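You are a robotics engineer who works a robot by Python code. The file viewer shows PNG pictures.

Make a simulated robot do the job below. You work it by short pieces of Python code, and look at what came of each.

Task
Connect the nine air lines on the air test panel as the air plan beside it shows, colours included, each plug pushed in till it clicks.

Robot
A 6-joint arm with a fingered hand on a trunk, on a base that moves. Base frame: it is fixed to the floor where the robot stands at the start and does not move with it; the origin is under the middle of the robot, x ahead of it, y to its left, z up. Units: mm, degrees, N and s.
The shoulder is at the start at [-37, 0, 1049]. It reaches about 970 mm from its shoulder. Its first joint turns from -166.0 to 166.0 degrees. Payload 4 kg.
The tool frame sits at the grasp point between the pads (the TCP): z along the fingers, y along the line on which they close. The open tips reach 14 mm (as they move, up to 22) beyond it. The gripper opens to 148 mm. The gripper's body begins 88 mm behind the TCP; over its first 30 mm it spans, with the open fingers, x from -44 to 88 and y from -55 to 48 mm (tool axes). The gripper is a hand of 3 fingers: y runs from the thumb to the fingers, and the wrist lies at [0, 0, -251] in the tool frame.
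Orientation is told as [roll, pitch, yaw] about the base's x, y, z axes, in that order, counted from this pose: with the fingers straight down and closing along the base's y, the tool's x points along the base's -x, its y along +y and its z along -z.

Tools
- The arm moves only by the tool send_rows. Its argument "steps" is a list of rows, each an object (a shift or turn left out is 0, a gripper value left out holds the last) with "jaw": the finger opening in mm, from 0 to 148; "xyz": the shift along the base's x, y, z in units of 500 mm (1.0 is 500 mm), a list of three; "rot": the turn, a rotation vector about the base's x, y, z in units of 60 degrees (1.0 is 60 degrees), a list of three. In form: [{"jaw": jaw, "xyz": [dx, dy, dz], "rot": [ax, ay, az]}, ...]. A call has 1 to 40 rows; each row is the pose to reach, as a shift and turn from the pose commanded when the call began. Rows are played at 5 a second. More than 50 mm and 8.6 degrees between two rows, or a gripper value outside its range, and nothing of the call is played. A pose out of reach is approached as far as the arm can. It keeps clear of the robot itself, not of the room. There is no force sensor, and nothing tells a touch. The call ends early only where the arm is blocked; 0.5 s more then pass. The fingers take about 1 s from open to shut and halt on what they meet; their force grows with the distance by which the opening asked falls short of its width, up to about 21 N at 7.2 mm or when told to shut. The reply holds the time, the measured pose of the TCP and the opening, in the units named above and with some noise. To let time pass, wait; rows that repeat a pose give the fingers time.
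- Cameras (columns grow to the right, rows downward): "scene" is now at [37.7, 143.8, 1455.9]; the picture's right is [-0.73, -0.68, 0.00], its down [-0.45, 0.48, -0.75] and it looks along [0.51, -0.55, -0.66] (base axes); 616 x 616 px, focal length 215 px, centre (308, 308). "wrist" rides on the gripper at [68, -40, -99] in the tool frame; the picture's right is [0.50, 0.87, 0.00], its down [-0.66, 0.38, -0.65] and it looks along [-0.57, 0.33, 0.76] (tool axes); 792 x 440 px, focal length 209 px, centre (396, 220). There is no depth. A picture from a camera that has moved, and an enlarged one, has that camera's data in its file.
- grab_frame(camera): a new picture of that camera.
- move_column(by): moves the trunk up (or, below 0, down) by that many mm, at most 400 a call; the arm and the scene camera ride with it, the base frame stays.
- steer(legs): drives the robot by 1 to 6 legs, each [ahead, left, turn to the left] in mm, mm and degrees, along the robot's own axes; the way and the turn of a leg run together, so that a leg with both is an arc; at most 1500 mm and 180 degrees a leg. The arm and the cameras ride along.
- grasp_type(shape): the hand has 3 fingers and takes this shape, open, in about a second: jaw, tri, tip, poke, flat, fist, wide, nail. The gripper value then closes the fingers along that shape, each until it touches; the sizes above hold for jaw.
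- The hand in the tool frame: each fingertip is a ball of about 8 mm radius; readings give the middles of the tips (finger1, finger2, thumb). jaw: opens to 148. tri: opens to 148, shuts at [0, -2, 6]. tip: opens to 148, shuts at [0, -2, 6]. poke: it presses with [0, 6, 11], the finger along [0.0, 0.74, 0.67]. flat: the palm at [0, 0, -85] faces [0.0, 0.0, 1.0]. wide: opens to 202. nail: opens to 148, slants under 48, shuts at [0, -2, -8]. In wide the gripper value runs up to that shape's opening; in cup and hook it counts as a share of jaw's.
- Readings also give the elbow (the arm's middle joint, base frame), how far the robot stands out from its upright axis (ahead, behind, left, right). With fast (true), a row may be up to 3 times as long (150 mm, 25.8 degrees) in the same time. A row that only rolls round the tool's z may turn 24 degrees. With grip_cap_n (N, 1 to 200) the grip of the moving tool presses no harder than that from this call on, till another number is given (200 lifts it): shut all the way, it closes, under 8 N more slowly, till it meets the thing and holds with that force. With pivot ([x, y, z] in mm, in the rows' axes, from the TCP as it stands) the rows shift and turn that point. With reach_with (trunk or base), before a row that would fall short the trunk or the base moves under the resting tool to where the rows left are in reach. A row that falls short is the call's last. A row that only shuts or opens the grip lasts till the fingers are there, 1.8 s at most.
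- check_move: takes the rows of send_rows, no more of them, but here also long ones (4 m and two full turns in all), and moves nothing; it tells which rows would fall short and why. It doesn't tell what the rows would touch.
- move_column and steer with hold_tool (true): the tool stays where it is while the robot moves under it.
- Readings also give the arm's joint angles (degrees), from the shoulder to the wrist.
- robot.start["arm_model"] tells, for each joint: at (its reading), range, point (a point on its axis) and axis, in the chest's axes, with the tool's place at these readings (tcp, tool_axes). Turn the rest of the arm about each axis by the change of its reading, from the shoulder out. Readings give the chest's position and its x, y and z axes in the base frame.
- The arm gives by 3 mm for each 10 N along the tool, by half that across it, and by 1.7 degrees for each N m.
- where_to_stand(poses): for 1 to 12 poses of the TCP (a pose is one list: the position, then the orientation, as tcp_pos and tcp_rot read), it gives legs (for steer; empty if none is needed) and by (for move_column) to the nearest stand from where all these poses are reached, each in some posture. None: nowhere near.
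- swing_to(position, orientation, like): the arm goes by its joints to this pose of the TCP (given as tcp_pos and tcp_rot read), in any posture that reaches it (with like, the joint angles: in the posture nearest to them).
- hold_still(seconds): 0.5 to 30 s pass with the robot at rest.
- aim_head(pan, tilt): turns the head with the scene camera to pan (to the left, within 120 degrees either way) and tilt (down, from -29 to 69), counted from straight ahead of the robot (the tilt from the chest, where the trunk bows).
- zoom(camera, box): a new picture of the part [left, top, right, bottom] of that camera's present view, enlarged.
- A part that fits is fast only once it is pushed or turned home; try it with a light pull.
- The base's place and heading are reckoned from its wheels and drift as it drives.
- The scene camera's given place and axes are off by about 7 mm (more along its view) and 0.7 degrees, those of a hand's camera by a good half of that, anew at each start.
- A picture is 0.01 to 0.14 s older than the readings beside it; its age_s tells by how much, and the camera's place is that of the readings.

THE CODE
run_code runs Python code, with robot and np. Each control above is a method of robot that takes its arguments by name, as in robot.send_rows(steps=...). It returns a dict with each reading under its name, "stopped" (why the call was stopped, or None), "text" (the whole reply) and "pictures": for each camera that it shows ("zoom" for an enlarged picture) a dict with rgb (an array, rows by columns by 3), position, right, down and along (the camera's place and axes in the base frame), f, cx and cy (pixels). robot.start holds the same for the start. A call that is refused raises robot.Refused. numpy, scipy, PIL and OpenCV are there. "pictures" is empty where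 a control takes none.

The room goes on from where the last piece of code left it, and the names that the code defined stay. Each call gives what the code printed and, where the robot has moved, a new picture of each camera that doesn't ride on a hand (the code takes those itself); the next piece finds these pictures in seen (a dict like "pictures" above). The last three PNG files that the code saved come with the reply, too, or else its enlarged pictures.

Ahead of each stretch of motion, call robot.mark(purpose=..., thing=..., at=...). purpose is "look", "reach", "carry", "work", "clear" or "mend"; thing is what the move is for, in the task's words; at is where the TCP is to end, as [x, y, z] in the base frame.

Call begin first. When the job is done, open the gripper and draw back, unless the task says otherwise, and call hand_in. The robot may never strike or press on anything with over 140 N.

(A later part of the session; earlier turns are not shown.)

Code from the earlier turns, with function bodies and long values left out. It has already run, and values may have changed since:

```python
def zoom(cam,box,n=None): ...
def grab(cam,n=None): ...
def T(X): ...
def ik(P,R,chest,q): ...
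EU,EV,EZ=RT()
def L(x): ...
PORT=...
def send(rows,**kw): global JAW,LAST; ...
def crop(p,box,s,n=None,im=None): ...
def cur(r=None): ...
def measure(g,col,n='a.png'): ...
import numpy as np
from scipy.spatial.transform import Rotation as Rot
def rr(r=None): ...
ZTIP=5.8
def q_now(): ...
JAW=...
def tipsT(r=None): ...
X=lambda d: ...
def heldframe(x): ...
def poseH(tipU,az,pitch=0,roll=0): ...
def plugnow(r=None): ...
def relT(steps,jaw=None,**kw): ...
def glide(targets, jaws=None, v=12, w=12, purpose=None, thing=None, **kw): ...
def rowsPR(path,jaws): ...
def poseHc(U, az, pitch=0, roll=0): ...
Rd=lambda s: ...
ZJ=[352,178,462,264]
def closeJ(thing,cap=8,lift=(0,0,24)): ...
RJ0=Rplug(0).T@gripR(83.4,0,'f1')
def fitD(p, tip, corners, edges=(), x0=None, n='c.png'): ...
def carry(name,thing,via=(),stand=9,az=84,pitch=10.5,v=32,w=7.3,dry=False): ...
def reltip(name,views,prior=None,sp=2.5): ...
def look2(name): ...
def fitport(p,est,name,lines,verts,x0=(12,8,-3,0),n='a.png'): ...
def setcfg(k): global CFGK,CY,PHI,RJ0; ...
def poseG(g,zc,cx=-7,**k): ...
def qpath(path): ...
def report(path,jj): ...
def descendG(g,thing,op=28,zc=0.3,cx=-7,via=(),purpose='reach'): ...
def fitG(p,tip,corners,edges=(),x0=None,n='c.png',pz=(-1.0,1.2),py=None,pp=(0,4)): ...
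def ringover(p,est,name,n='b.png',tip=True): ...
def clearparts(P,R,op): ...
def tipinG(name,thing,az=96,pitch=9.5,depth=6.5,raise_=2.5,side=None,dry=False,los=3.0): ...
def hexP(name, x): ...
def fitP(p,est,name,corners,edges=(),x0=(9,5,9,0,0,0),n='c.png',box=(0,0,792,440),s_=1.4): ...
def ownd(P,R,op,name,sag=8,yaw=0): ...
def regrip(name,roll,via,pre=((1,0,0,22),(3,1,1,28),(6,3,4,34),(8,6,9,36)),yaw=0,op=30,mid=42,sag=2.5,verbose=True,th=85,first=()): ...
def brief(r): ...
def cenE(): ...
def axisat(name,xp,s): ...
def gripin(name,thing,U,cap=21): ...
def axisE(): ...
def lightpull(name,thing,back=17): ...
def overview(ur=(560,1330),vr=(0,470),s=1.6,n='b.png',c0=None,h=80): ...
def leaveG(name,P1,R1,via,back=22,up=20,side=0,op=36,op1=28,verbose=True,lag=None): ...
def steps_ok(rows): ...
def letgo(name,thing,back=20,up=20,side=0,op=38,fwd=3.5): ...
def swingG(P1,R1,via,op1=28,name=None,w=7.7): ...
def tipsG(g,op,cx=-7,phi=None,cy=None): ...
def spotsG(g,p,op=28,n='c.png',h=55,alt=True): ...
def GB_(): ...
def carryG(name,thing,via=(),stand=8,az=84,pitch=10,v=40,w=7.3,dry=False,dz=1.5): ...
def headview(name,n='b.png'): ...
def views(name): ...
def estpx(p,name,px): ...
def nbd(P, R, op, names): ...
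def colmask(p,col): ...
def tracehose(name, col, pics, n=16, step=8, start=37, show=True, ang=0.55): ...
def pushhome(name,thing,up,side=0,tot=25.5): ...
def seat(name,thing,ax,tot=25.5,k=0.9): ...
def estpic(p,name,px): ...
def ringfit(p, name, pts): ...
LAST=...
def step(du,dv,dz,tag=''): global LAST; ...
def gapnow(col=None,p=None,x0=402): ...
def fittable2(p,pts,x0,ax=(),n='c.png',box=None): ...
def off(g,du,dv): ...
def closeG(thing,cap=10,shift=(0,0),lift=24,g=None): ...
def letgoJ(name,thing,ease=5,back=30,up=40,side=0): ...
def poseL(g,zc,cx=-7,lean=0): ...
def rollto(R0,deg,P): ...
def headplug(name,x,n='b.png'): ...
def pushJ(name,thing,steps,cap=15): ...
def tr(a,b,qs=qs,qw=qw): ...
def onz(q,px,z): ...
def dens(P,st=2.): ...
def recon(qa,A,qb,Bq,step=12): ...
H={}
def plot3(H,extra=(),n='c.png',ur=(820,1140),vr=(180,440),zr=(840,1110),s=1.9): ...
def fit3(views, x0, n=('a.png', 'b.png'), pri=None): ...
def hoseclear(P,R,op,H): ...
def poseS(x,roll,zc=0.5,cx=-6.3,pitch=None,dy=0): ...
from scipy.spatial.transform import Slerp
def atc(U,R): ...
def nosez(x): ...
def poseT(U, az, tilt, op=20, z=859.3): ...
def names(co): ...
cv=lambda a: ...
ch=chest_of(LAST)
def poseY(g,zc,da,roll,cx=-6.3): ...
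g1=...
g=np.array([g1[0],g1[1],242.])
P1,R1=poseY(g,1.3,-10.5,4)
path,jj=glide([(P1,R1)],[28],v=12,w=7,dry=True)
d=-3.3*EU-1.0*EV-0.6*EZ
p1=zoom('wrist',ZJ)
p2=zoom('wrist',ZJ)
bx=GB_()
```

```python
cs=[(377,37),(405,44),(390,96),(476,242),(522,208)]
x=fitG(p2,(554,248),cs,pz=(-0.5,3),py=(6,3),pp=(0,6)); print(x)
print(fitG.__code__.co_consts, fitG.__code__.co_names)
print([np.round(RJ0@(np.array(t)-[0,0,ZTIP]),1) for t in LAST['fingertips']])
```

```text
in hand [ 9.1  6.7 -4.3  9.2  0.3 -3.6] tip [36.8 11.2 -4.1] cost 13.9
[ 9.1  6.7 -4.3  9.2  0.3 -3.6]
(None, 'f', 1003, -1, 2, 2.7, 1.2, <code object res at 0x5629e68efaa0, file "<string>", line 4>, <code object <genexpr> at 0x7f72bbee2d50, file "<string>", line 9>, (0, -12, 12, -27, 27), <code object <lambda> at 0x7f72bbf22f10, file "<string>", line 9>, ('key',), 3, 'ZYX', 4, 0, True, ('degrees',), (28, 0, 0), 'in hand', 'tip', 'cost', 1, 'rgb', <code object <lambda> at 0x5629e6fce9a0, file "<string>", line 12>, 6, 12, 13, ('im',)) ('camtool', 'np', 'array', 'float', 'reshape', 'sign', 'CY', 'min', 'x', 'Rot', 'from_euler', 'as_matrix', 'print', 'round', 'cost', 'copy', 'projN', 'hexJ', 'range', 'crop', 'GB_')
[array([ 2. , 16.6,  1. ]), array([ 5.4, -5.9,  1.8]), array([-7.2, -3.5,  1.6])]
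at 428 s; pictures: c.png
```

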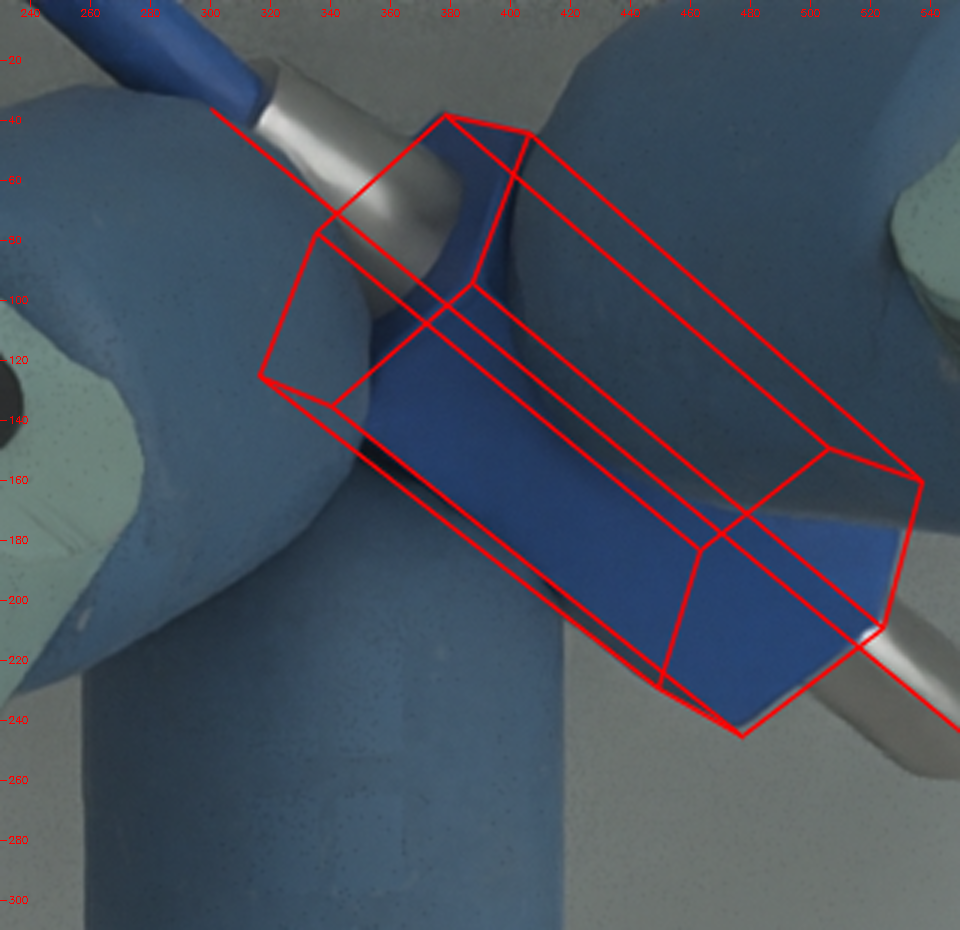

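```python
HT,HR=heldframe(x)
gN=np.array([958,172,224.])
Pa,Ra=poseHc((gN[0],gN[1],857.6),gN[2],0)
Pb,Rb=poseG(gN,1.0,-6.3)
print(ik(Pa,Ra,ch,q_now())[0].round(0),ik(Pb,Rb,ch,q_now())[0].round(0),(T(Pb)-T(Pa)).round(1))
path,jj=glide([(Pa+EZ*9,Ra),(Pa,Ra)],v=12,w=7,dry=True)
P_m,R_m=0.5*(Pa+Pb),Slerp([0,1],Rot.from_matrix([Ra,Rb]))(0.5).as_matrix()
path+=[(Pa,Ra),(P_m,R_m),(Pb,Rb),(Pb,Rb)]; jj=list(jj)+[15,20,23,23]
report(path,jj)
robot.mark(purpose='mend',thing='blue plug for STOP A',at=L(Pb))
send(rowsPR(path,jj)); print(rr(),tipsT().round(1))
g2,p=measure(gN,'b')
```

```text
[  26.   36.  115.    5.   24. -158.] [  26.   36.  116.    6.   24. -168.] [-1.7 -3.7 -3.4]
9 rows {'panel': 184.0, 'cam': 214.6, 'seated': 99.0, 'table': 0.2} q [  26.   34.  115.   -1.   24. -168.] [  26.   36.  116.    6.   29. -158.] end [  26.   36.  116.    6.   24. -168.]
stop None t 430.9 cen [962.6 178.4 857.8] op 23.6 q [26, 36, 0, 115, 6, 24, -168]
('r', array([18.7, 12.8, 14.5]), 'z', array([4.3, 3.2, 4.5]), 'op', 23.6) [[974.  163.5 858.5]
 [949.8 178.1 859.6]
 [968.6 191.6 858.3]]
plug [959.7 170.6 226.6 857.5] 0.17
at 431 s; pictures: scene, a.png
```

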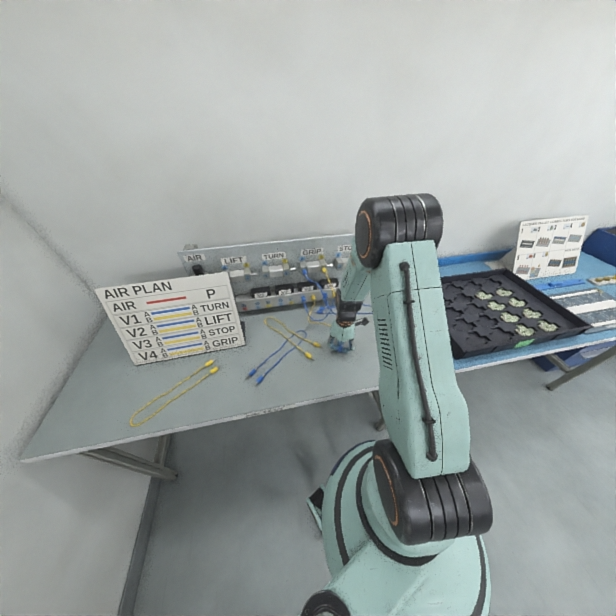

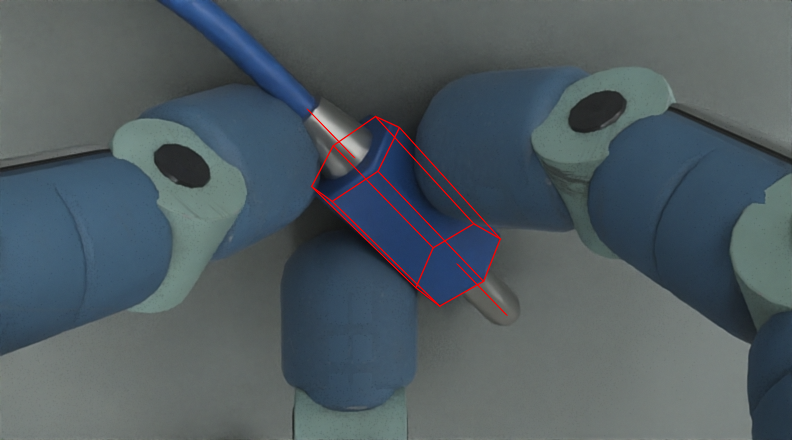

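```python
p1,p2=closeG('blue plug for STOP A',cap=10); crop(p2,(280,0,620,320),3,'a.png'); print([np.round(RJ0@(np.array(t)-[0,0,ZTIP]),1) for t in LAST['fingertips']])
```

```text
stop None t 431.5 cen [962.4 178.5 858.3] op 21.8 q [26, 36, 0, 115, 6, 24, -168]
('r', array([18.7, 11.8, 14.5]), 'z', array([4.8, 4. , 4.5]), 'op', 21.8) [858.5 859.3 858.8]
stop None t 433.2 cen [959.6 179.9 882.3] op 17.8 q [26, 33, 0, 116, 5, 27, -167]
('r', array([14.4,  9.7, 12. ]), 'z', array([4.2, 3.3, 4.8]), 'op', 17.8) [883.1 884.  882.5]
[array([ 1. , 14.4,  1.6]), array([ 6.5, -7.2,  2.5]), array([-10.9,  -4.9,   1. ])]
at 433 s; pictures: scene, b.png, a.png
```

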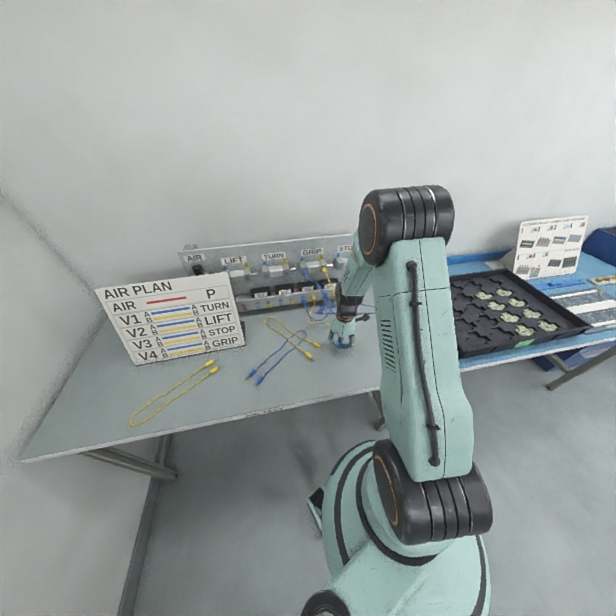

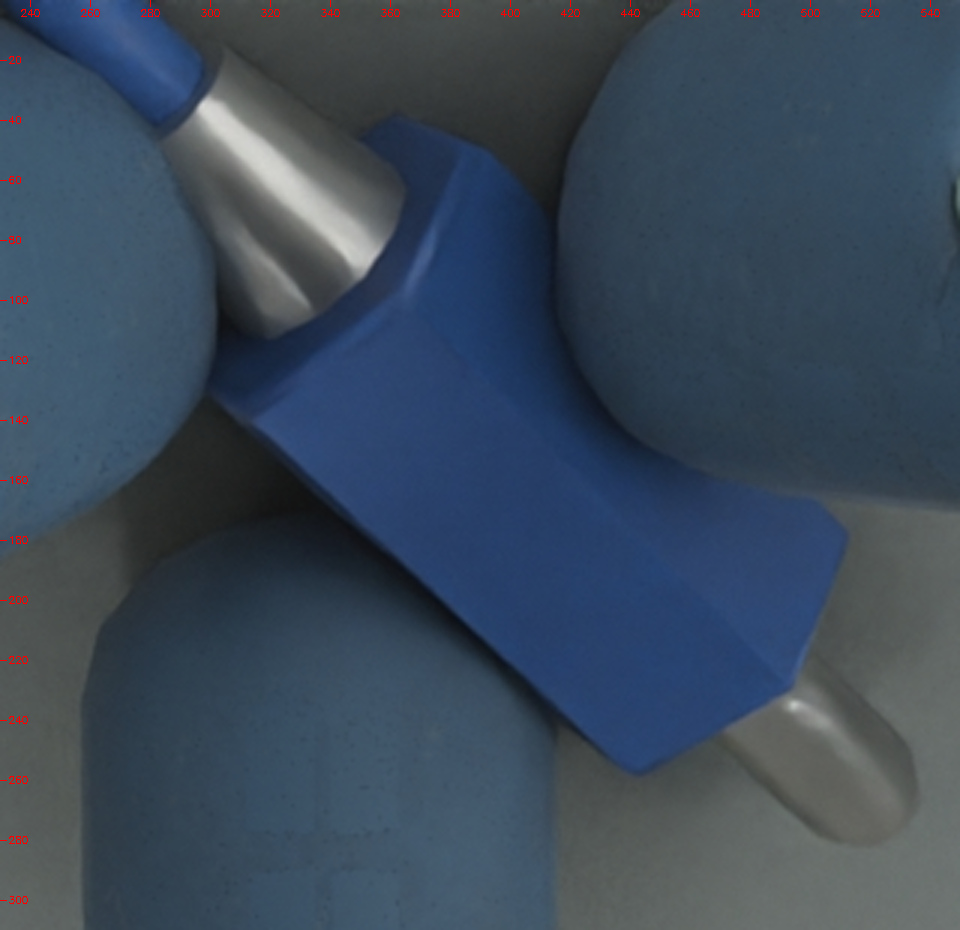

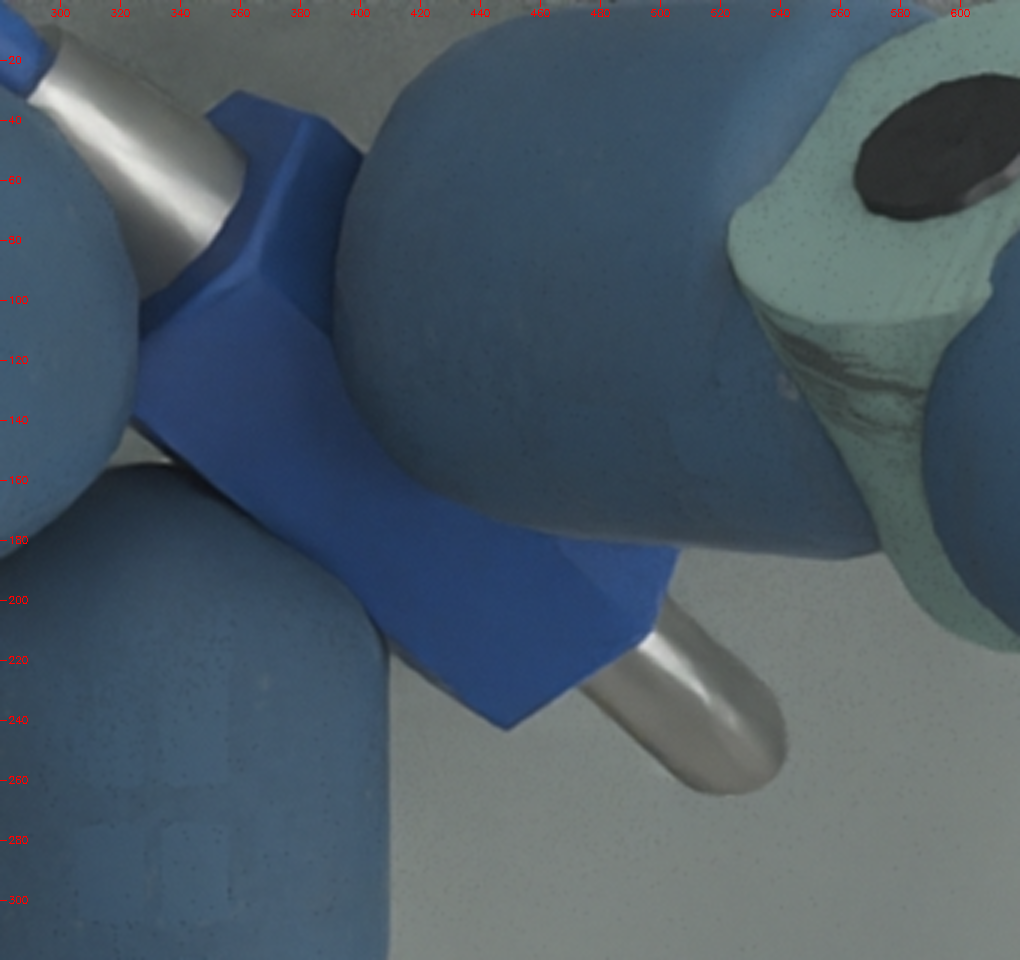

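```python
x=fitG(p2,(530,252),[(359,30),(386,38),(366,88),(449,243),(497,211)],pz=(-1.5,2.5),py=(4,2),pp=(0,5)); print(x)
```

```text
in hand [ 6.4  5.1 -3.4  7.   2.  -2.2] tip [34.2  8.5 -2.4] cost 10.2
[ 6.4  5.1 -3.4  7.   2.  -2.2]
at 433 s; pictures: c.png
```

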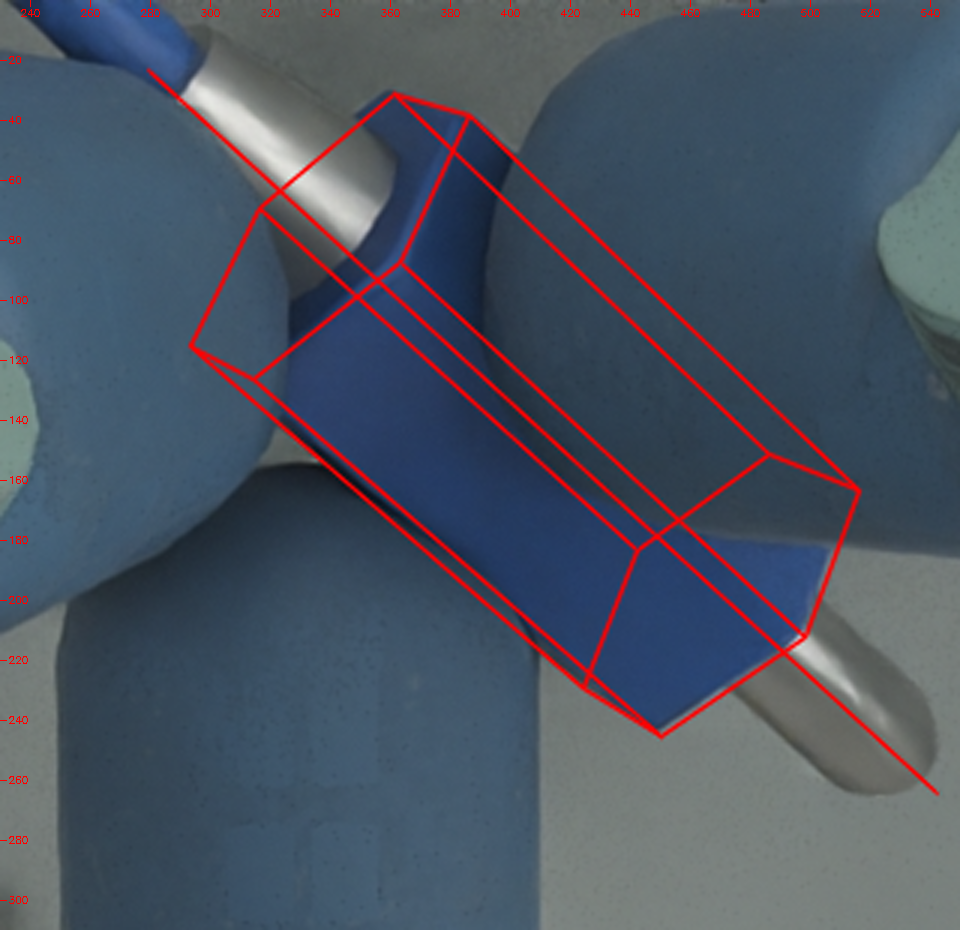

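```python
x=fitG(p2,(530,252),[(359,30),(386,38),(366,88),(449,243),(497,211)],pz=(-1.5,1.2),py=(4,1.5),pp=(0,4)); HT,HR=heldframe(x); print(plugnow())
via=[poseHc((955,176,915),203,8),poseHc((968,186,980),168,20),poseHc((995,218,1048),130,22),poseHc((1016,305,1080),101,14)]
carryG('SA','blue plug for STOP A',via=via,az=90,pitch=1,dry=True)
pt=PORT['SA']; path,jj=glide(via+[poseH(pt-[0,24,0],90,1)],v=40,w=7.3,dry=True)
for xx,qq in zip(path,qpath(path)): print(T(xx[0]).round(0),qq.round(0),hoseclear(xx[0],xx[1],12,H))
ps=zoom('scene',[290,265,385,360]); crop(ps,(0,0,616,616),1.5,'b.png')
```

```text
in hand [ 6.2  5.2 -2.9  6.9  1.7 -2.3] tip [33.9  8.6 -2.1] cost 11.0
(array([941.2, 150.1, 879.4]), np.float64(-128.9), np.float64(1.7))
23 rows {'panel': 10.7, 'cam': 117.3, 'seated': 35.0, 'table': 27.0} q [  26.   15.   53.    3.   28. -165.] [ 41.  46. 115.  35.  77. -27.] end [ 30.  46.  53.   3.  77. -27.]
tip v max 414.0
every row is in reach
fingertips at the last pose, as now bent (base frame): [[484.0, -748.0, 1071.0], [477.0, -770.0, 1071.0], [463.0, -760.0, 1071.0]]
[959. 180. 891.] [  26.   33.  115.    6.   28. -165.] {'Y3': (80, 99, 87), 'B3': (42, 40, 54), 'B4': (30, 36, 59), 'Y4': (32, 39, 69)}
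[959. 181. 899.] [  27.   32.  114.    8.   30. -160.] {'Y3': (78, 98, 95), 'B3': (38, 37, 62), 'B4': (28, 33, 67), 'Y4': (29, 38, 78)}
[960. 182. 908.] [  27.   32.  113.   10.   33. -155.] {'Y3': (77, 98, 104), 'B3': (35, 35, 71), 'B4': (27, 31, 76), 'Y4': (29, 38, 87)}
[960. 183. 917.] [  28.   31.  113.   12.   35. -151.] {'Y3': (77, 99, 114), 'B3': (34, 33, 81), 'B4': (29, 30, 86), 'Y4': (30, 40, 97)}
[961. 183. 927.] [  30.   30.  112.   14.   38. -148.] {'Y3': (78, 100, 124), 'B3': (35, 32, 91), 'B4': (33, 29, 95), 'Y4': (35, 45, 107)}
[963. 184. 938.] [  31.   29.  112.   18.   40. -145.] {'Y3': (80, 101, 134), 'B3': (37, 35, 101), 'B4': (39, 30, 105), 'Y4': (42, 52, 118)}
[966. 185. 950.] [  33.   29.  111.   22.   42. -144.] {'Y3': (83, 102, 144), 'B3': (41, 41, 111), 'B4': (46, 36, 115), 'Y4': (49, 62, 129)}
[970. 186. 962.] [  35.   27.  111.   26.   44. -142.] {'Y3': (87, 104, 155), 'B3': (47, 50, 122), 'B4': (40, 46, 125), 'Y4': (55, 72, 140)}
[974. 187. 975.] [  37.   26.  112.   29.   45. -139.] {'Y3': (94, 109, 166), 'B3': (46, 63, 133), 'B4': (37, 58, 135), 'Y4': (54, 82, 152)}
[978. 189. 988.] [  38.   24.  113.   31.   45. -135.] {'Y3': (102, 116, 178), 'B3': (45, 77, 144), 'B4': (37, 72, 145), 'Y4': (54, 94, 163)}
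[ 983.  191. 1001.] [  39.   22.  114.   33.   44. -130.] {'Y3': (108, 125, 189), 'B3': (44, 91, 154), 'B4': (38, 87, 154), 'Y4': (56, 106, 173)}
[ 987.  195. 1014.] [  40.   20.  115.   34.   43. -125.] {'Y3': (112, 133, 199), 'B3': (44, 104, 163), 'B4': (39, 102, 162), 'Y4': (59, 118, 181)}
[ 992.  199. 1027.] [  40.   18.  115.   35.   42. -119.] {'Y3': (114, 139, 208), 'B3': (46, 116, 169), 'B4': (42, 116, 167), 'Y4': (63, 128, 188)}
[ 997.  205. 1039.] [  41.   17.  115.   35.   41. -112.] {'Y3': (114, 145, 214), 'B3': (48, 127, 174), 'B4': (44, 129, 172), 'Y4': (68, 137, 193)}
[1002.  211. 1050.] [  41.   16.  115.   34.   41. -104.] {'Y3': (111, 150, 219), 'B3': (52, 136, 178), 'B4': (47, 140, 174), 'Y4': (74, 144, 197)}
[1008.  221. 1060.] [ 40.  15. 113.  31.  41. -94.] {'Y3': (108, 152, 221), 'B3': (56, 143, 178), 'B4': (51, 149, 174), 'Y4': (75, 148, 198)}
[1013.  236. 1070.] [ 39.  16. 109.  26.  41. -82.] {'Y3': (100, 150, 218), 'B3': (60, 146, 174), 'B4': (56, 154, 169), 'Y4': (74, 148, 193)}
[1017.  257. 1079.] [ 37.  18. 105.  20.  43. -68.] {'Y3': (90, 145, 210), 'B3': (57, 147, 166), 'B4': (59, 157, 162), 'Y4': (70, 146, 181)}
[1020.  280. 1085.] [ 35.  20.  98.  14.  46. -55.] {'Y3': (79, 138, 200), 'B3': (55, 145, 153), 'B4': (66, 157, 155), 'Y4': (62, 142, 165)}
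[1023.  307. 1087.] [ 33.  25.  90.   9.  51. -43.] {'Y3': (67, 127, 187), 'B3': (59, 140, 139), 'B4': (75, 147, 148), 'Y4': (54, 135, 145)}
[1024.  333. 1083.] [ 32.  32.  78.   5.  60. -34.] {'Y3': (55, 112, 174), 'B3': (64, 135, 129), 'B4': (85, 138, 140), 'Y4': (53, 127, 127)}
[1024.  354. 1077.] [ 31.  39.  66.   3.  69. -29.] {'Y3': (47, 100, 163), 'B3': (70, 134, 124), 'B4': (85, 133, 127), 'Y4': (57, 123, 117)}
[1024.  363. 1074.] [ 31.  42.  60.   3.  74. -27.] {'Y3': (45, 95, 159), 'B3': (72, 134, 123), 'B4': (87, 131, 122), 'Y4': (61, 121, 114)}
at 433 s; pictures: scene, c.png, b.png
```

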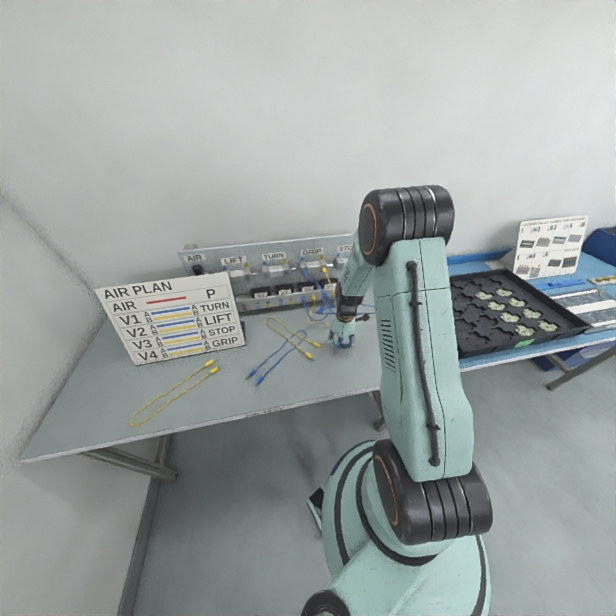

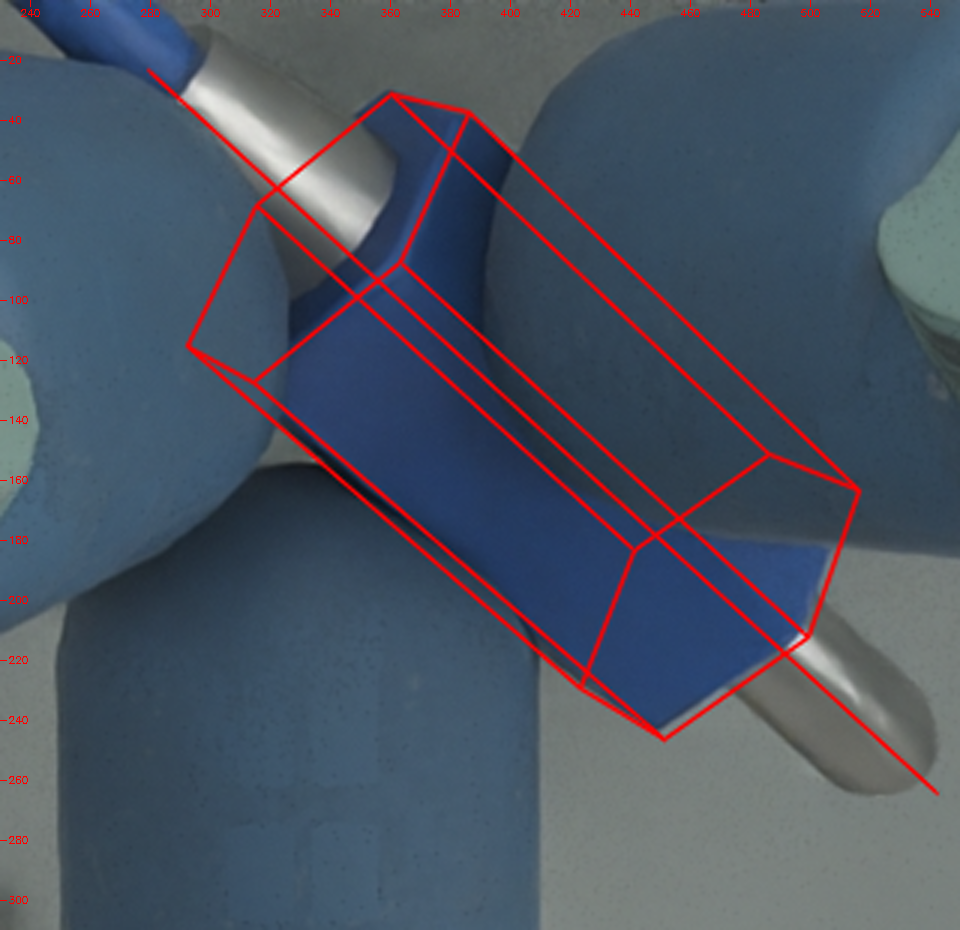

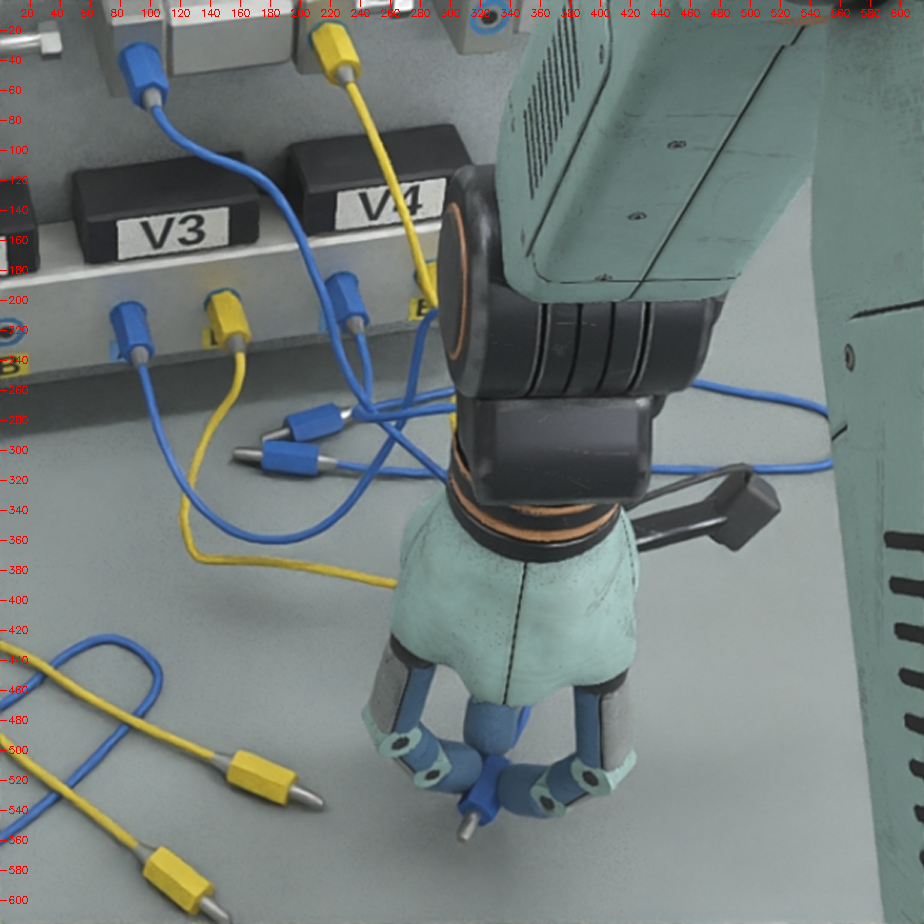

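```python
path,jj=glide(via[:3],v=40,w=7.3,dry=True); rows=rowsPR(path,JAW)
robot.mark(purpose='carry',thing='blue plug for STOP A',at=L(poseH(PORT['SA']-[0,8,0],90,1)[0]))
send(rows); print(rr())
p3=zoom('wrist',ZJ); crop(p3,(280,0,620,320),2.5,'a.png'); grab('wrist','c.png')
ps=zoom('scene',[290,255,385,350]); crop(ps,(0,0,616,616),1.5,'b.png')
```

```text
stop None t 436.9 cen [1005.1  216.3 1049.8] op 15.8 q [41, 15, 0, 114, 33, 41, -101]
('r', array([16.5,  8.9, 11.1]), 'z', array([3.7, 3.7, 3.8]), 'op', 15.8)
at 437 s; pictures: scene, a.png, c.png, b.png
```

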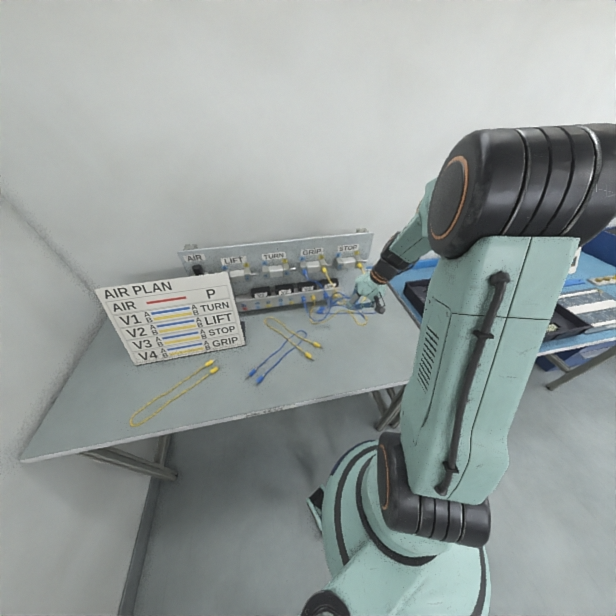

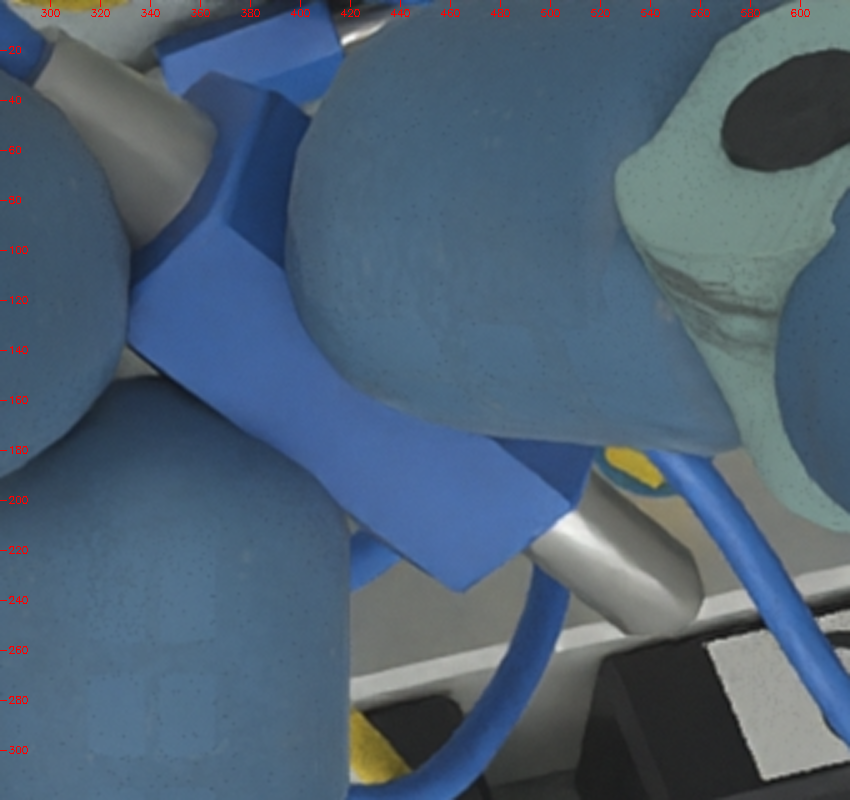

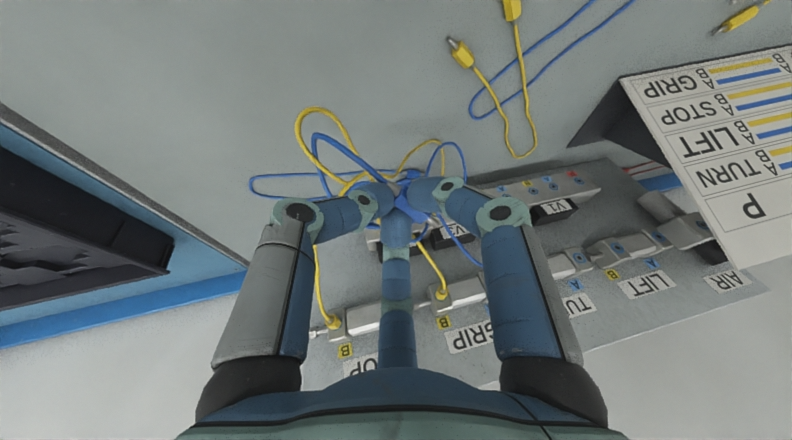

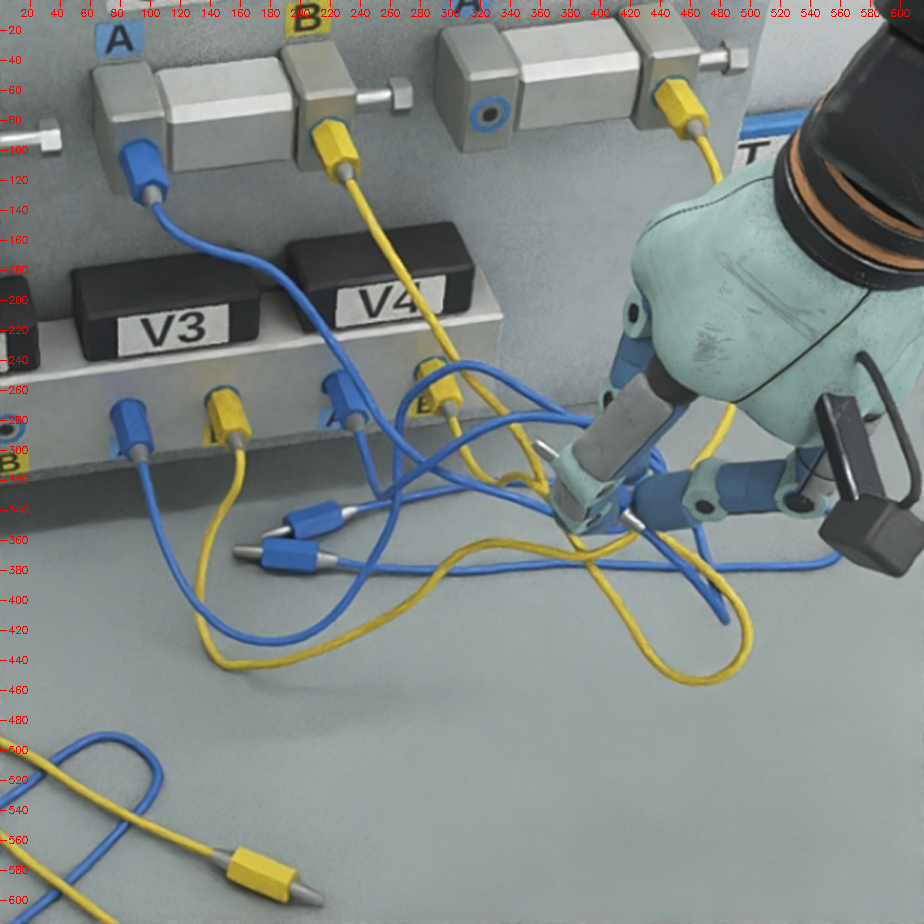

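```python
x=fitG(p3,(549,243),[(364,29),(390,37),(371,89),(465,236),(509,203)],pz=(-1.8,1.2),py=(4.5,1.5),pp=(0,4)); HT,HR=heldframe(x)
p3=carryG('SA','blue plug for STOP A',via=[poseHc((1014,300,1080),103,15)],az=90,pitch=1,v=30)
crop(p3,(280,0,620,320),3,'a.png'); grab('wrist','c.png')
```

```text
in hand [ 6.9  6.3 -3.5 10.5  1.3 -1.4] tip [34.4 11.4 -2.9] cost 17.8
9 rows {'panel': 13.6, 'cam': 116.1, 'seated': 36.1, 'table': 193.3} q [ 31.  15.  55.   3.  41. -95.] [ 40.  45. 113.  31.  76. -24.] end [ 31.  45.  55.   3.  76. -24.]
tip v max 414.0
stop None t 439.2 cen [1024.3  375.8 1070.1] op 16.7 q [30, 45, 0, 55, 3, 76, -24]
('r', array([16.5,  8.9, 11.1]), 'z', array([3.7, 3.7, 2.6]), 'op', 16.7)
SA [-1.5 -0.   2.5] 0.83 0.51
fix (table axes) [ 0.5 -0.9 -0.6] [ 0.  0. -0.] cost 0.2
(array([1019.4,  411.3, 1065.9]), np.float64(90.1), np.float64(0.9))
at 440 s; pictures: scene, b.png, a.png, c.png
```

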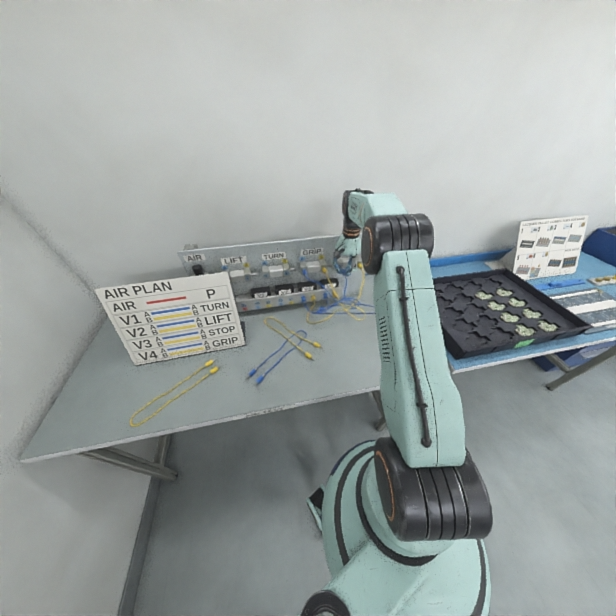

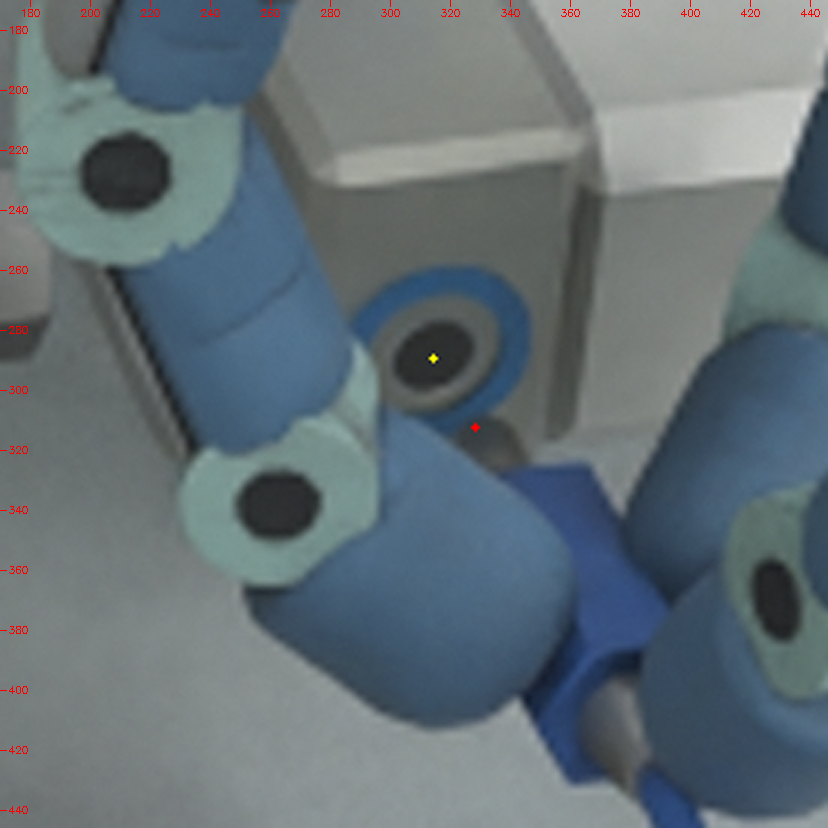

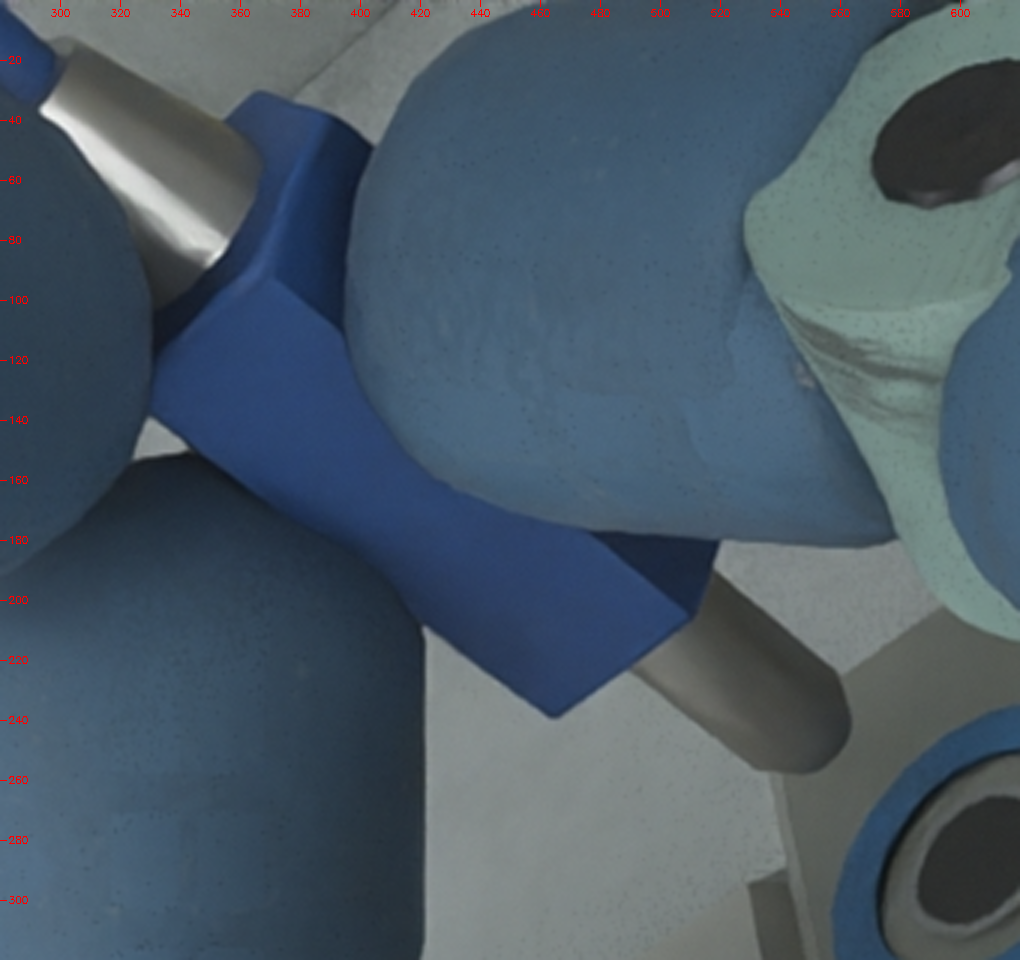

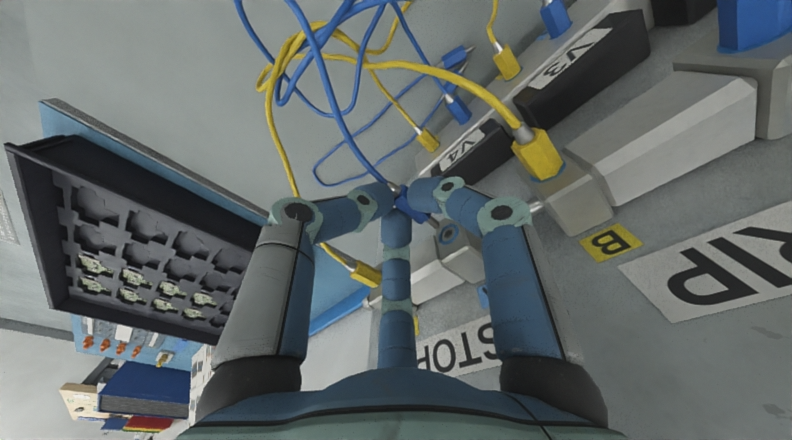

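```python
x=fitG(p3,(552,246),[(366,30),(391,38),(371,92),(465,240),(511,206)],pz=(-1.5,1.0),py=(4.5,1.2),pp=(0,4)); HT,HR=heldframe(x); headplug('SA',x); print(plugnow())
tipinG('SA','blue plug for STOP A',az=90,pitch=1,depth=7,raise_=0.5,dry=True)
```

```text
in hand [ 6.6  6.6 -2.6 10.5  1.6 -0.3] tip [34.1 11.7 -1.8] cost 18.3
(array([1019. ,  411.1, 1067. ]), np.float64(90.1), np.float64(1.2))
sight [ 0.3  0.6 -0.7] (np.float64(1.7), np.float64(-1.0), np.float64(17.2)) from [ -0.3 -10.8   1.3]
at 440 s; pictures: c.png, b.png
```

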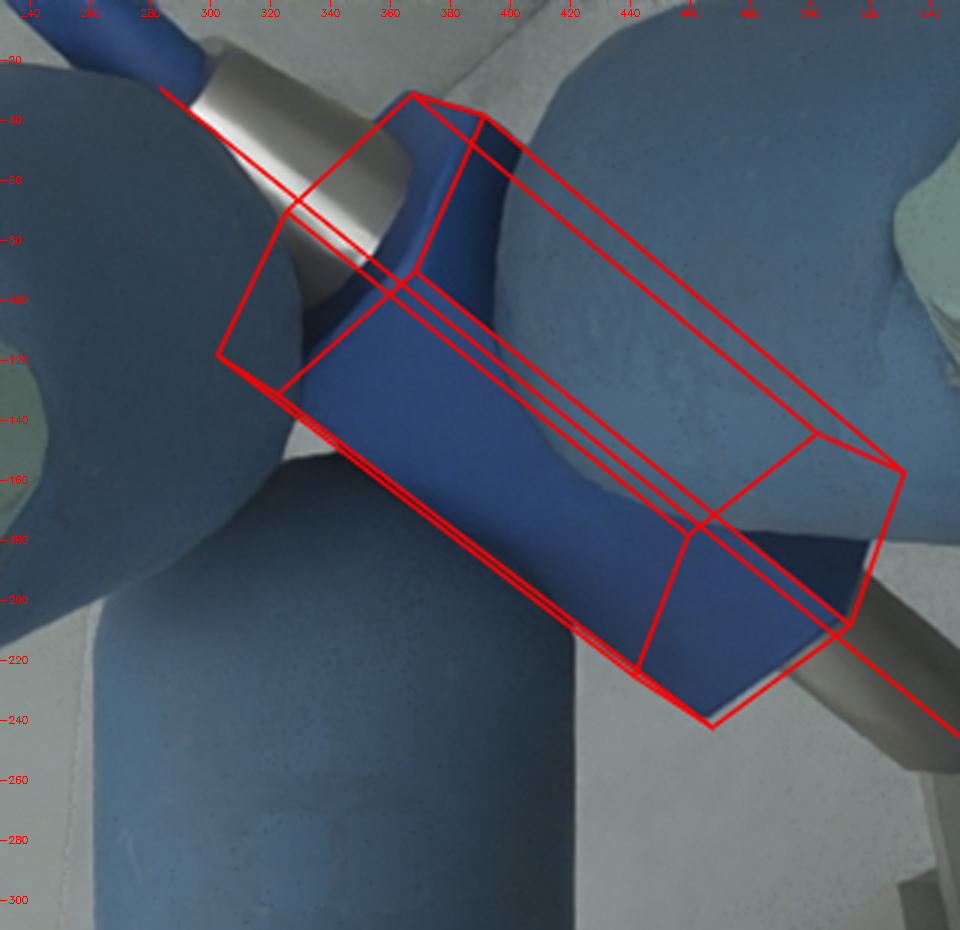

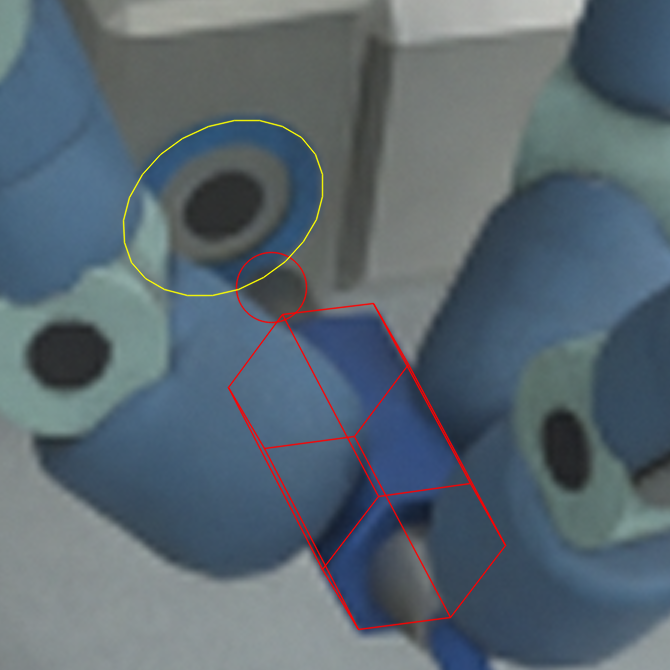

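```python
tipinG('SA','blue plug for STOP A',az=90.5,pitch=3,depth=6.5,raise_=0.8); pw=views('SA')
```

```text
sight [ 0.3  0.6 -0.7] (np.float64(2.6), np.float64(0.0), np.float64(17.5)) from [ -0.3 -10.8   1.3]
stop None t 441.7 cen [1023.8  392.8 1068.8] op 17.6 q [30, 47, 0, 51, 3, 76, -24]
('r', array([15.7,  8.9, 13.1]), 'z', array([4.1, 3.7, 4.1]), 'op', 17.6) (array([1018.2,  428.5, 1067. ]), np.float64(90.5), np.float64(2.8))
at 442 s; pictures: scene, a.png, b.png
```

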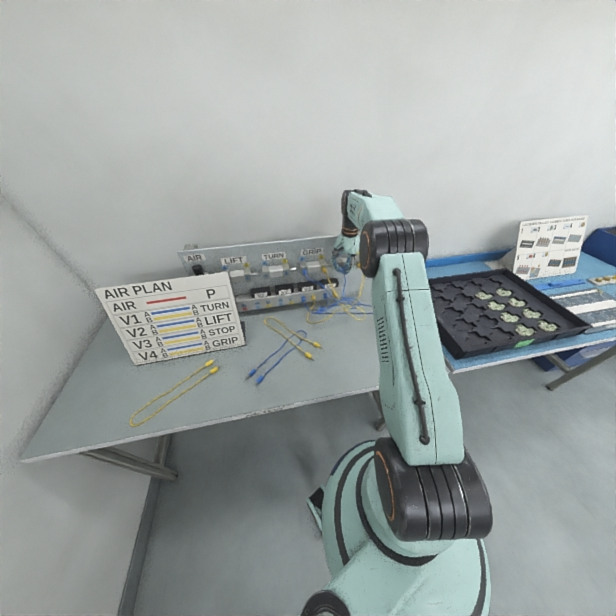

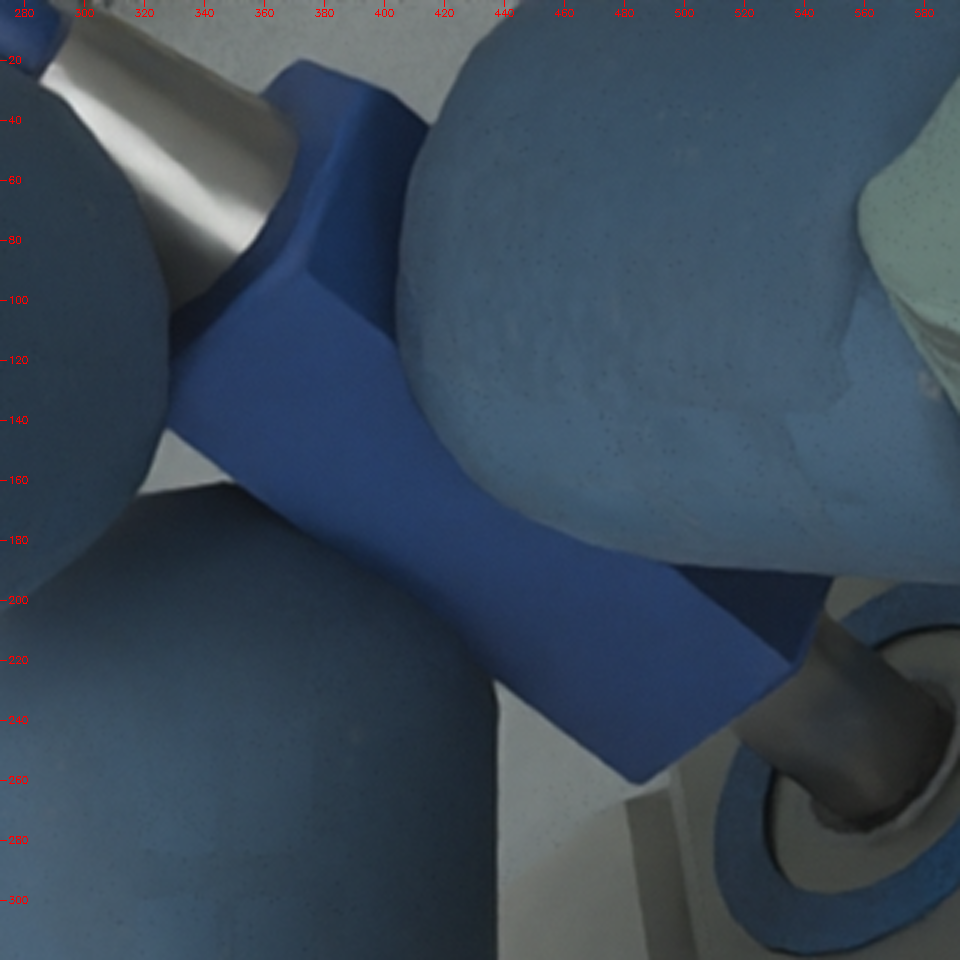

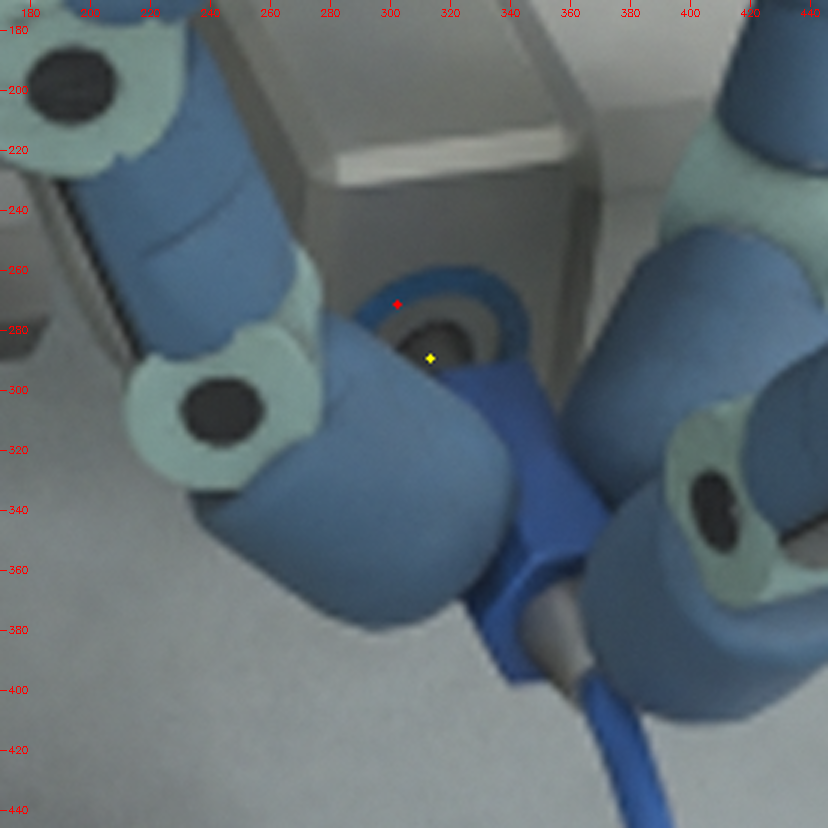

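```python
pushJ('SA','blue plug at STOP A',[(1,1.5),(2.5,4),(4.5,7),(6,10),(6.5,12)],cap=15)
p0=zoom('wrist',[350,180,460,255],'a.png'); headview('SA')
```

```text
stop None t 443.0 cen [1024.8  399.3 1068.8] op 15.9 q [31, 44, 0, 58, 4, 67, -25]
('r', array([16.3,  6.7, 12.4]), 'z', array([3.9, 4. , 4. ]), 'op', 15.9) [0.9 6.5 0. ]
at 443 s; pictures: scene, a.png, b.png
```

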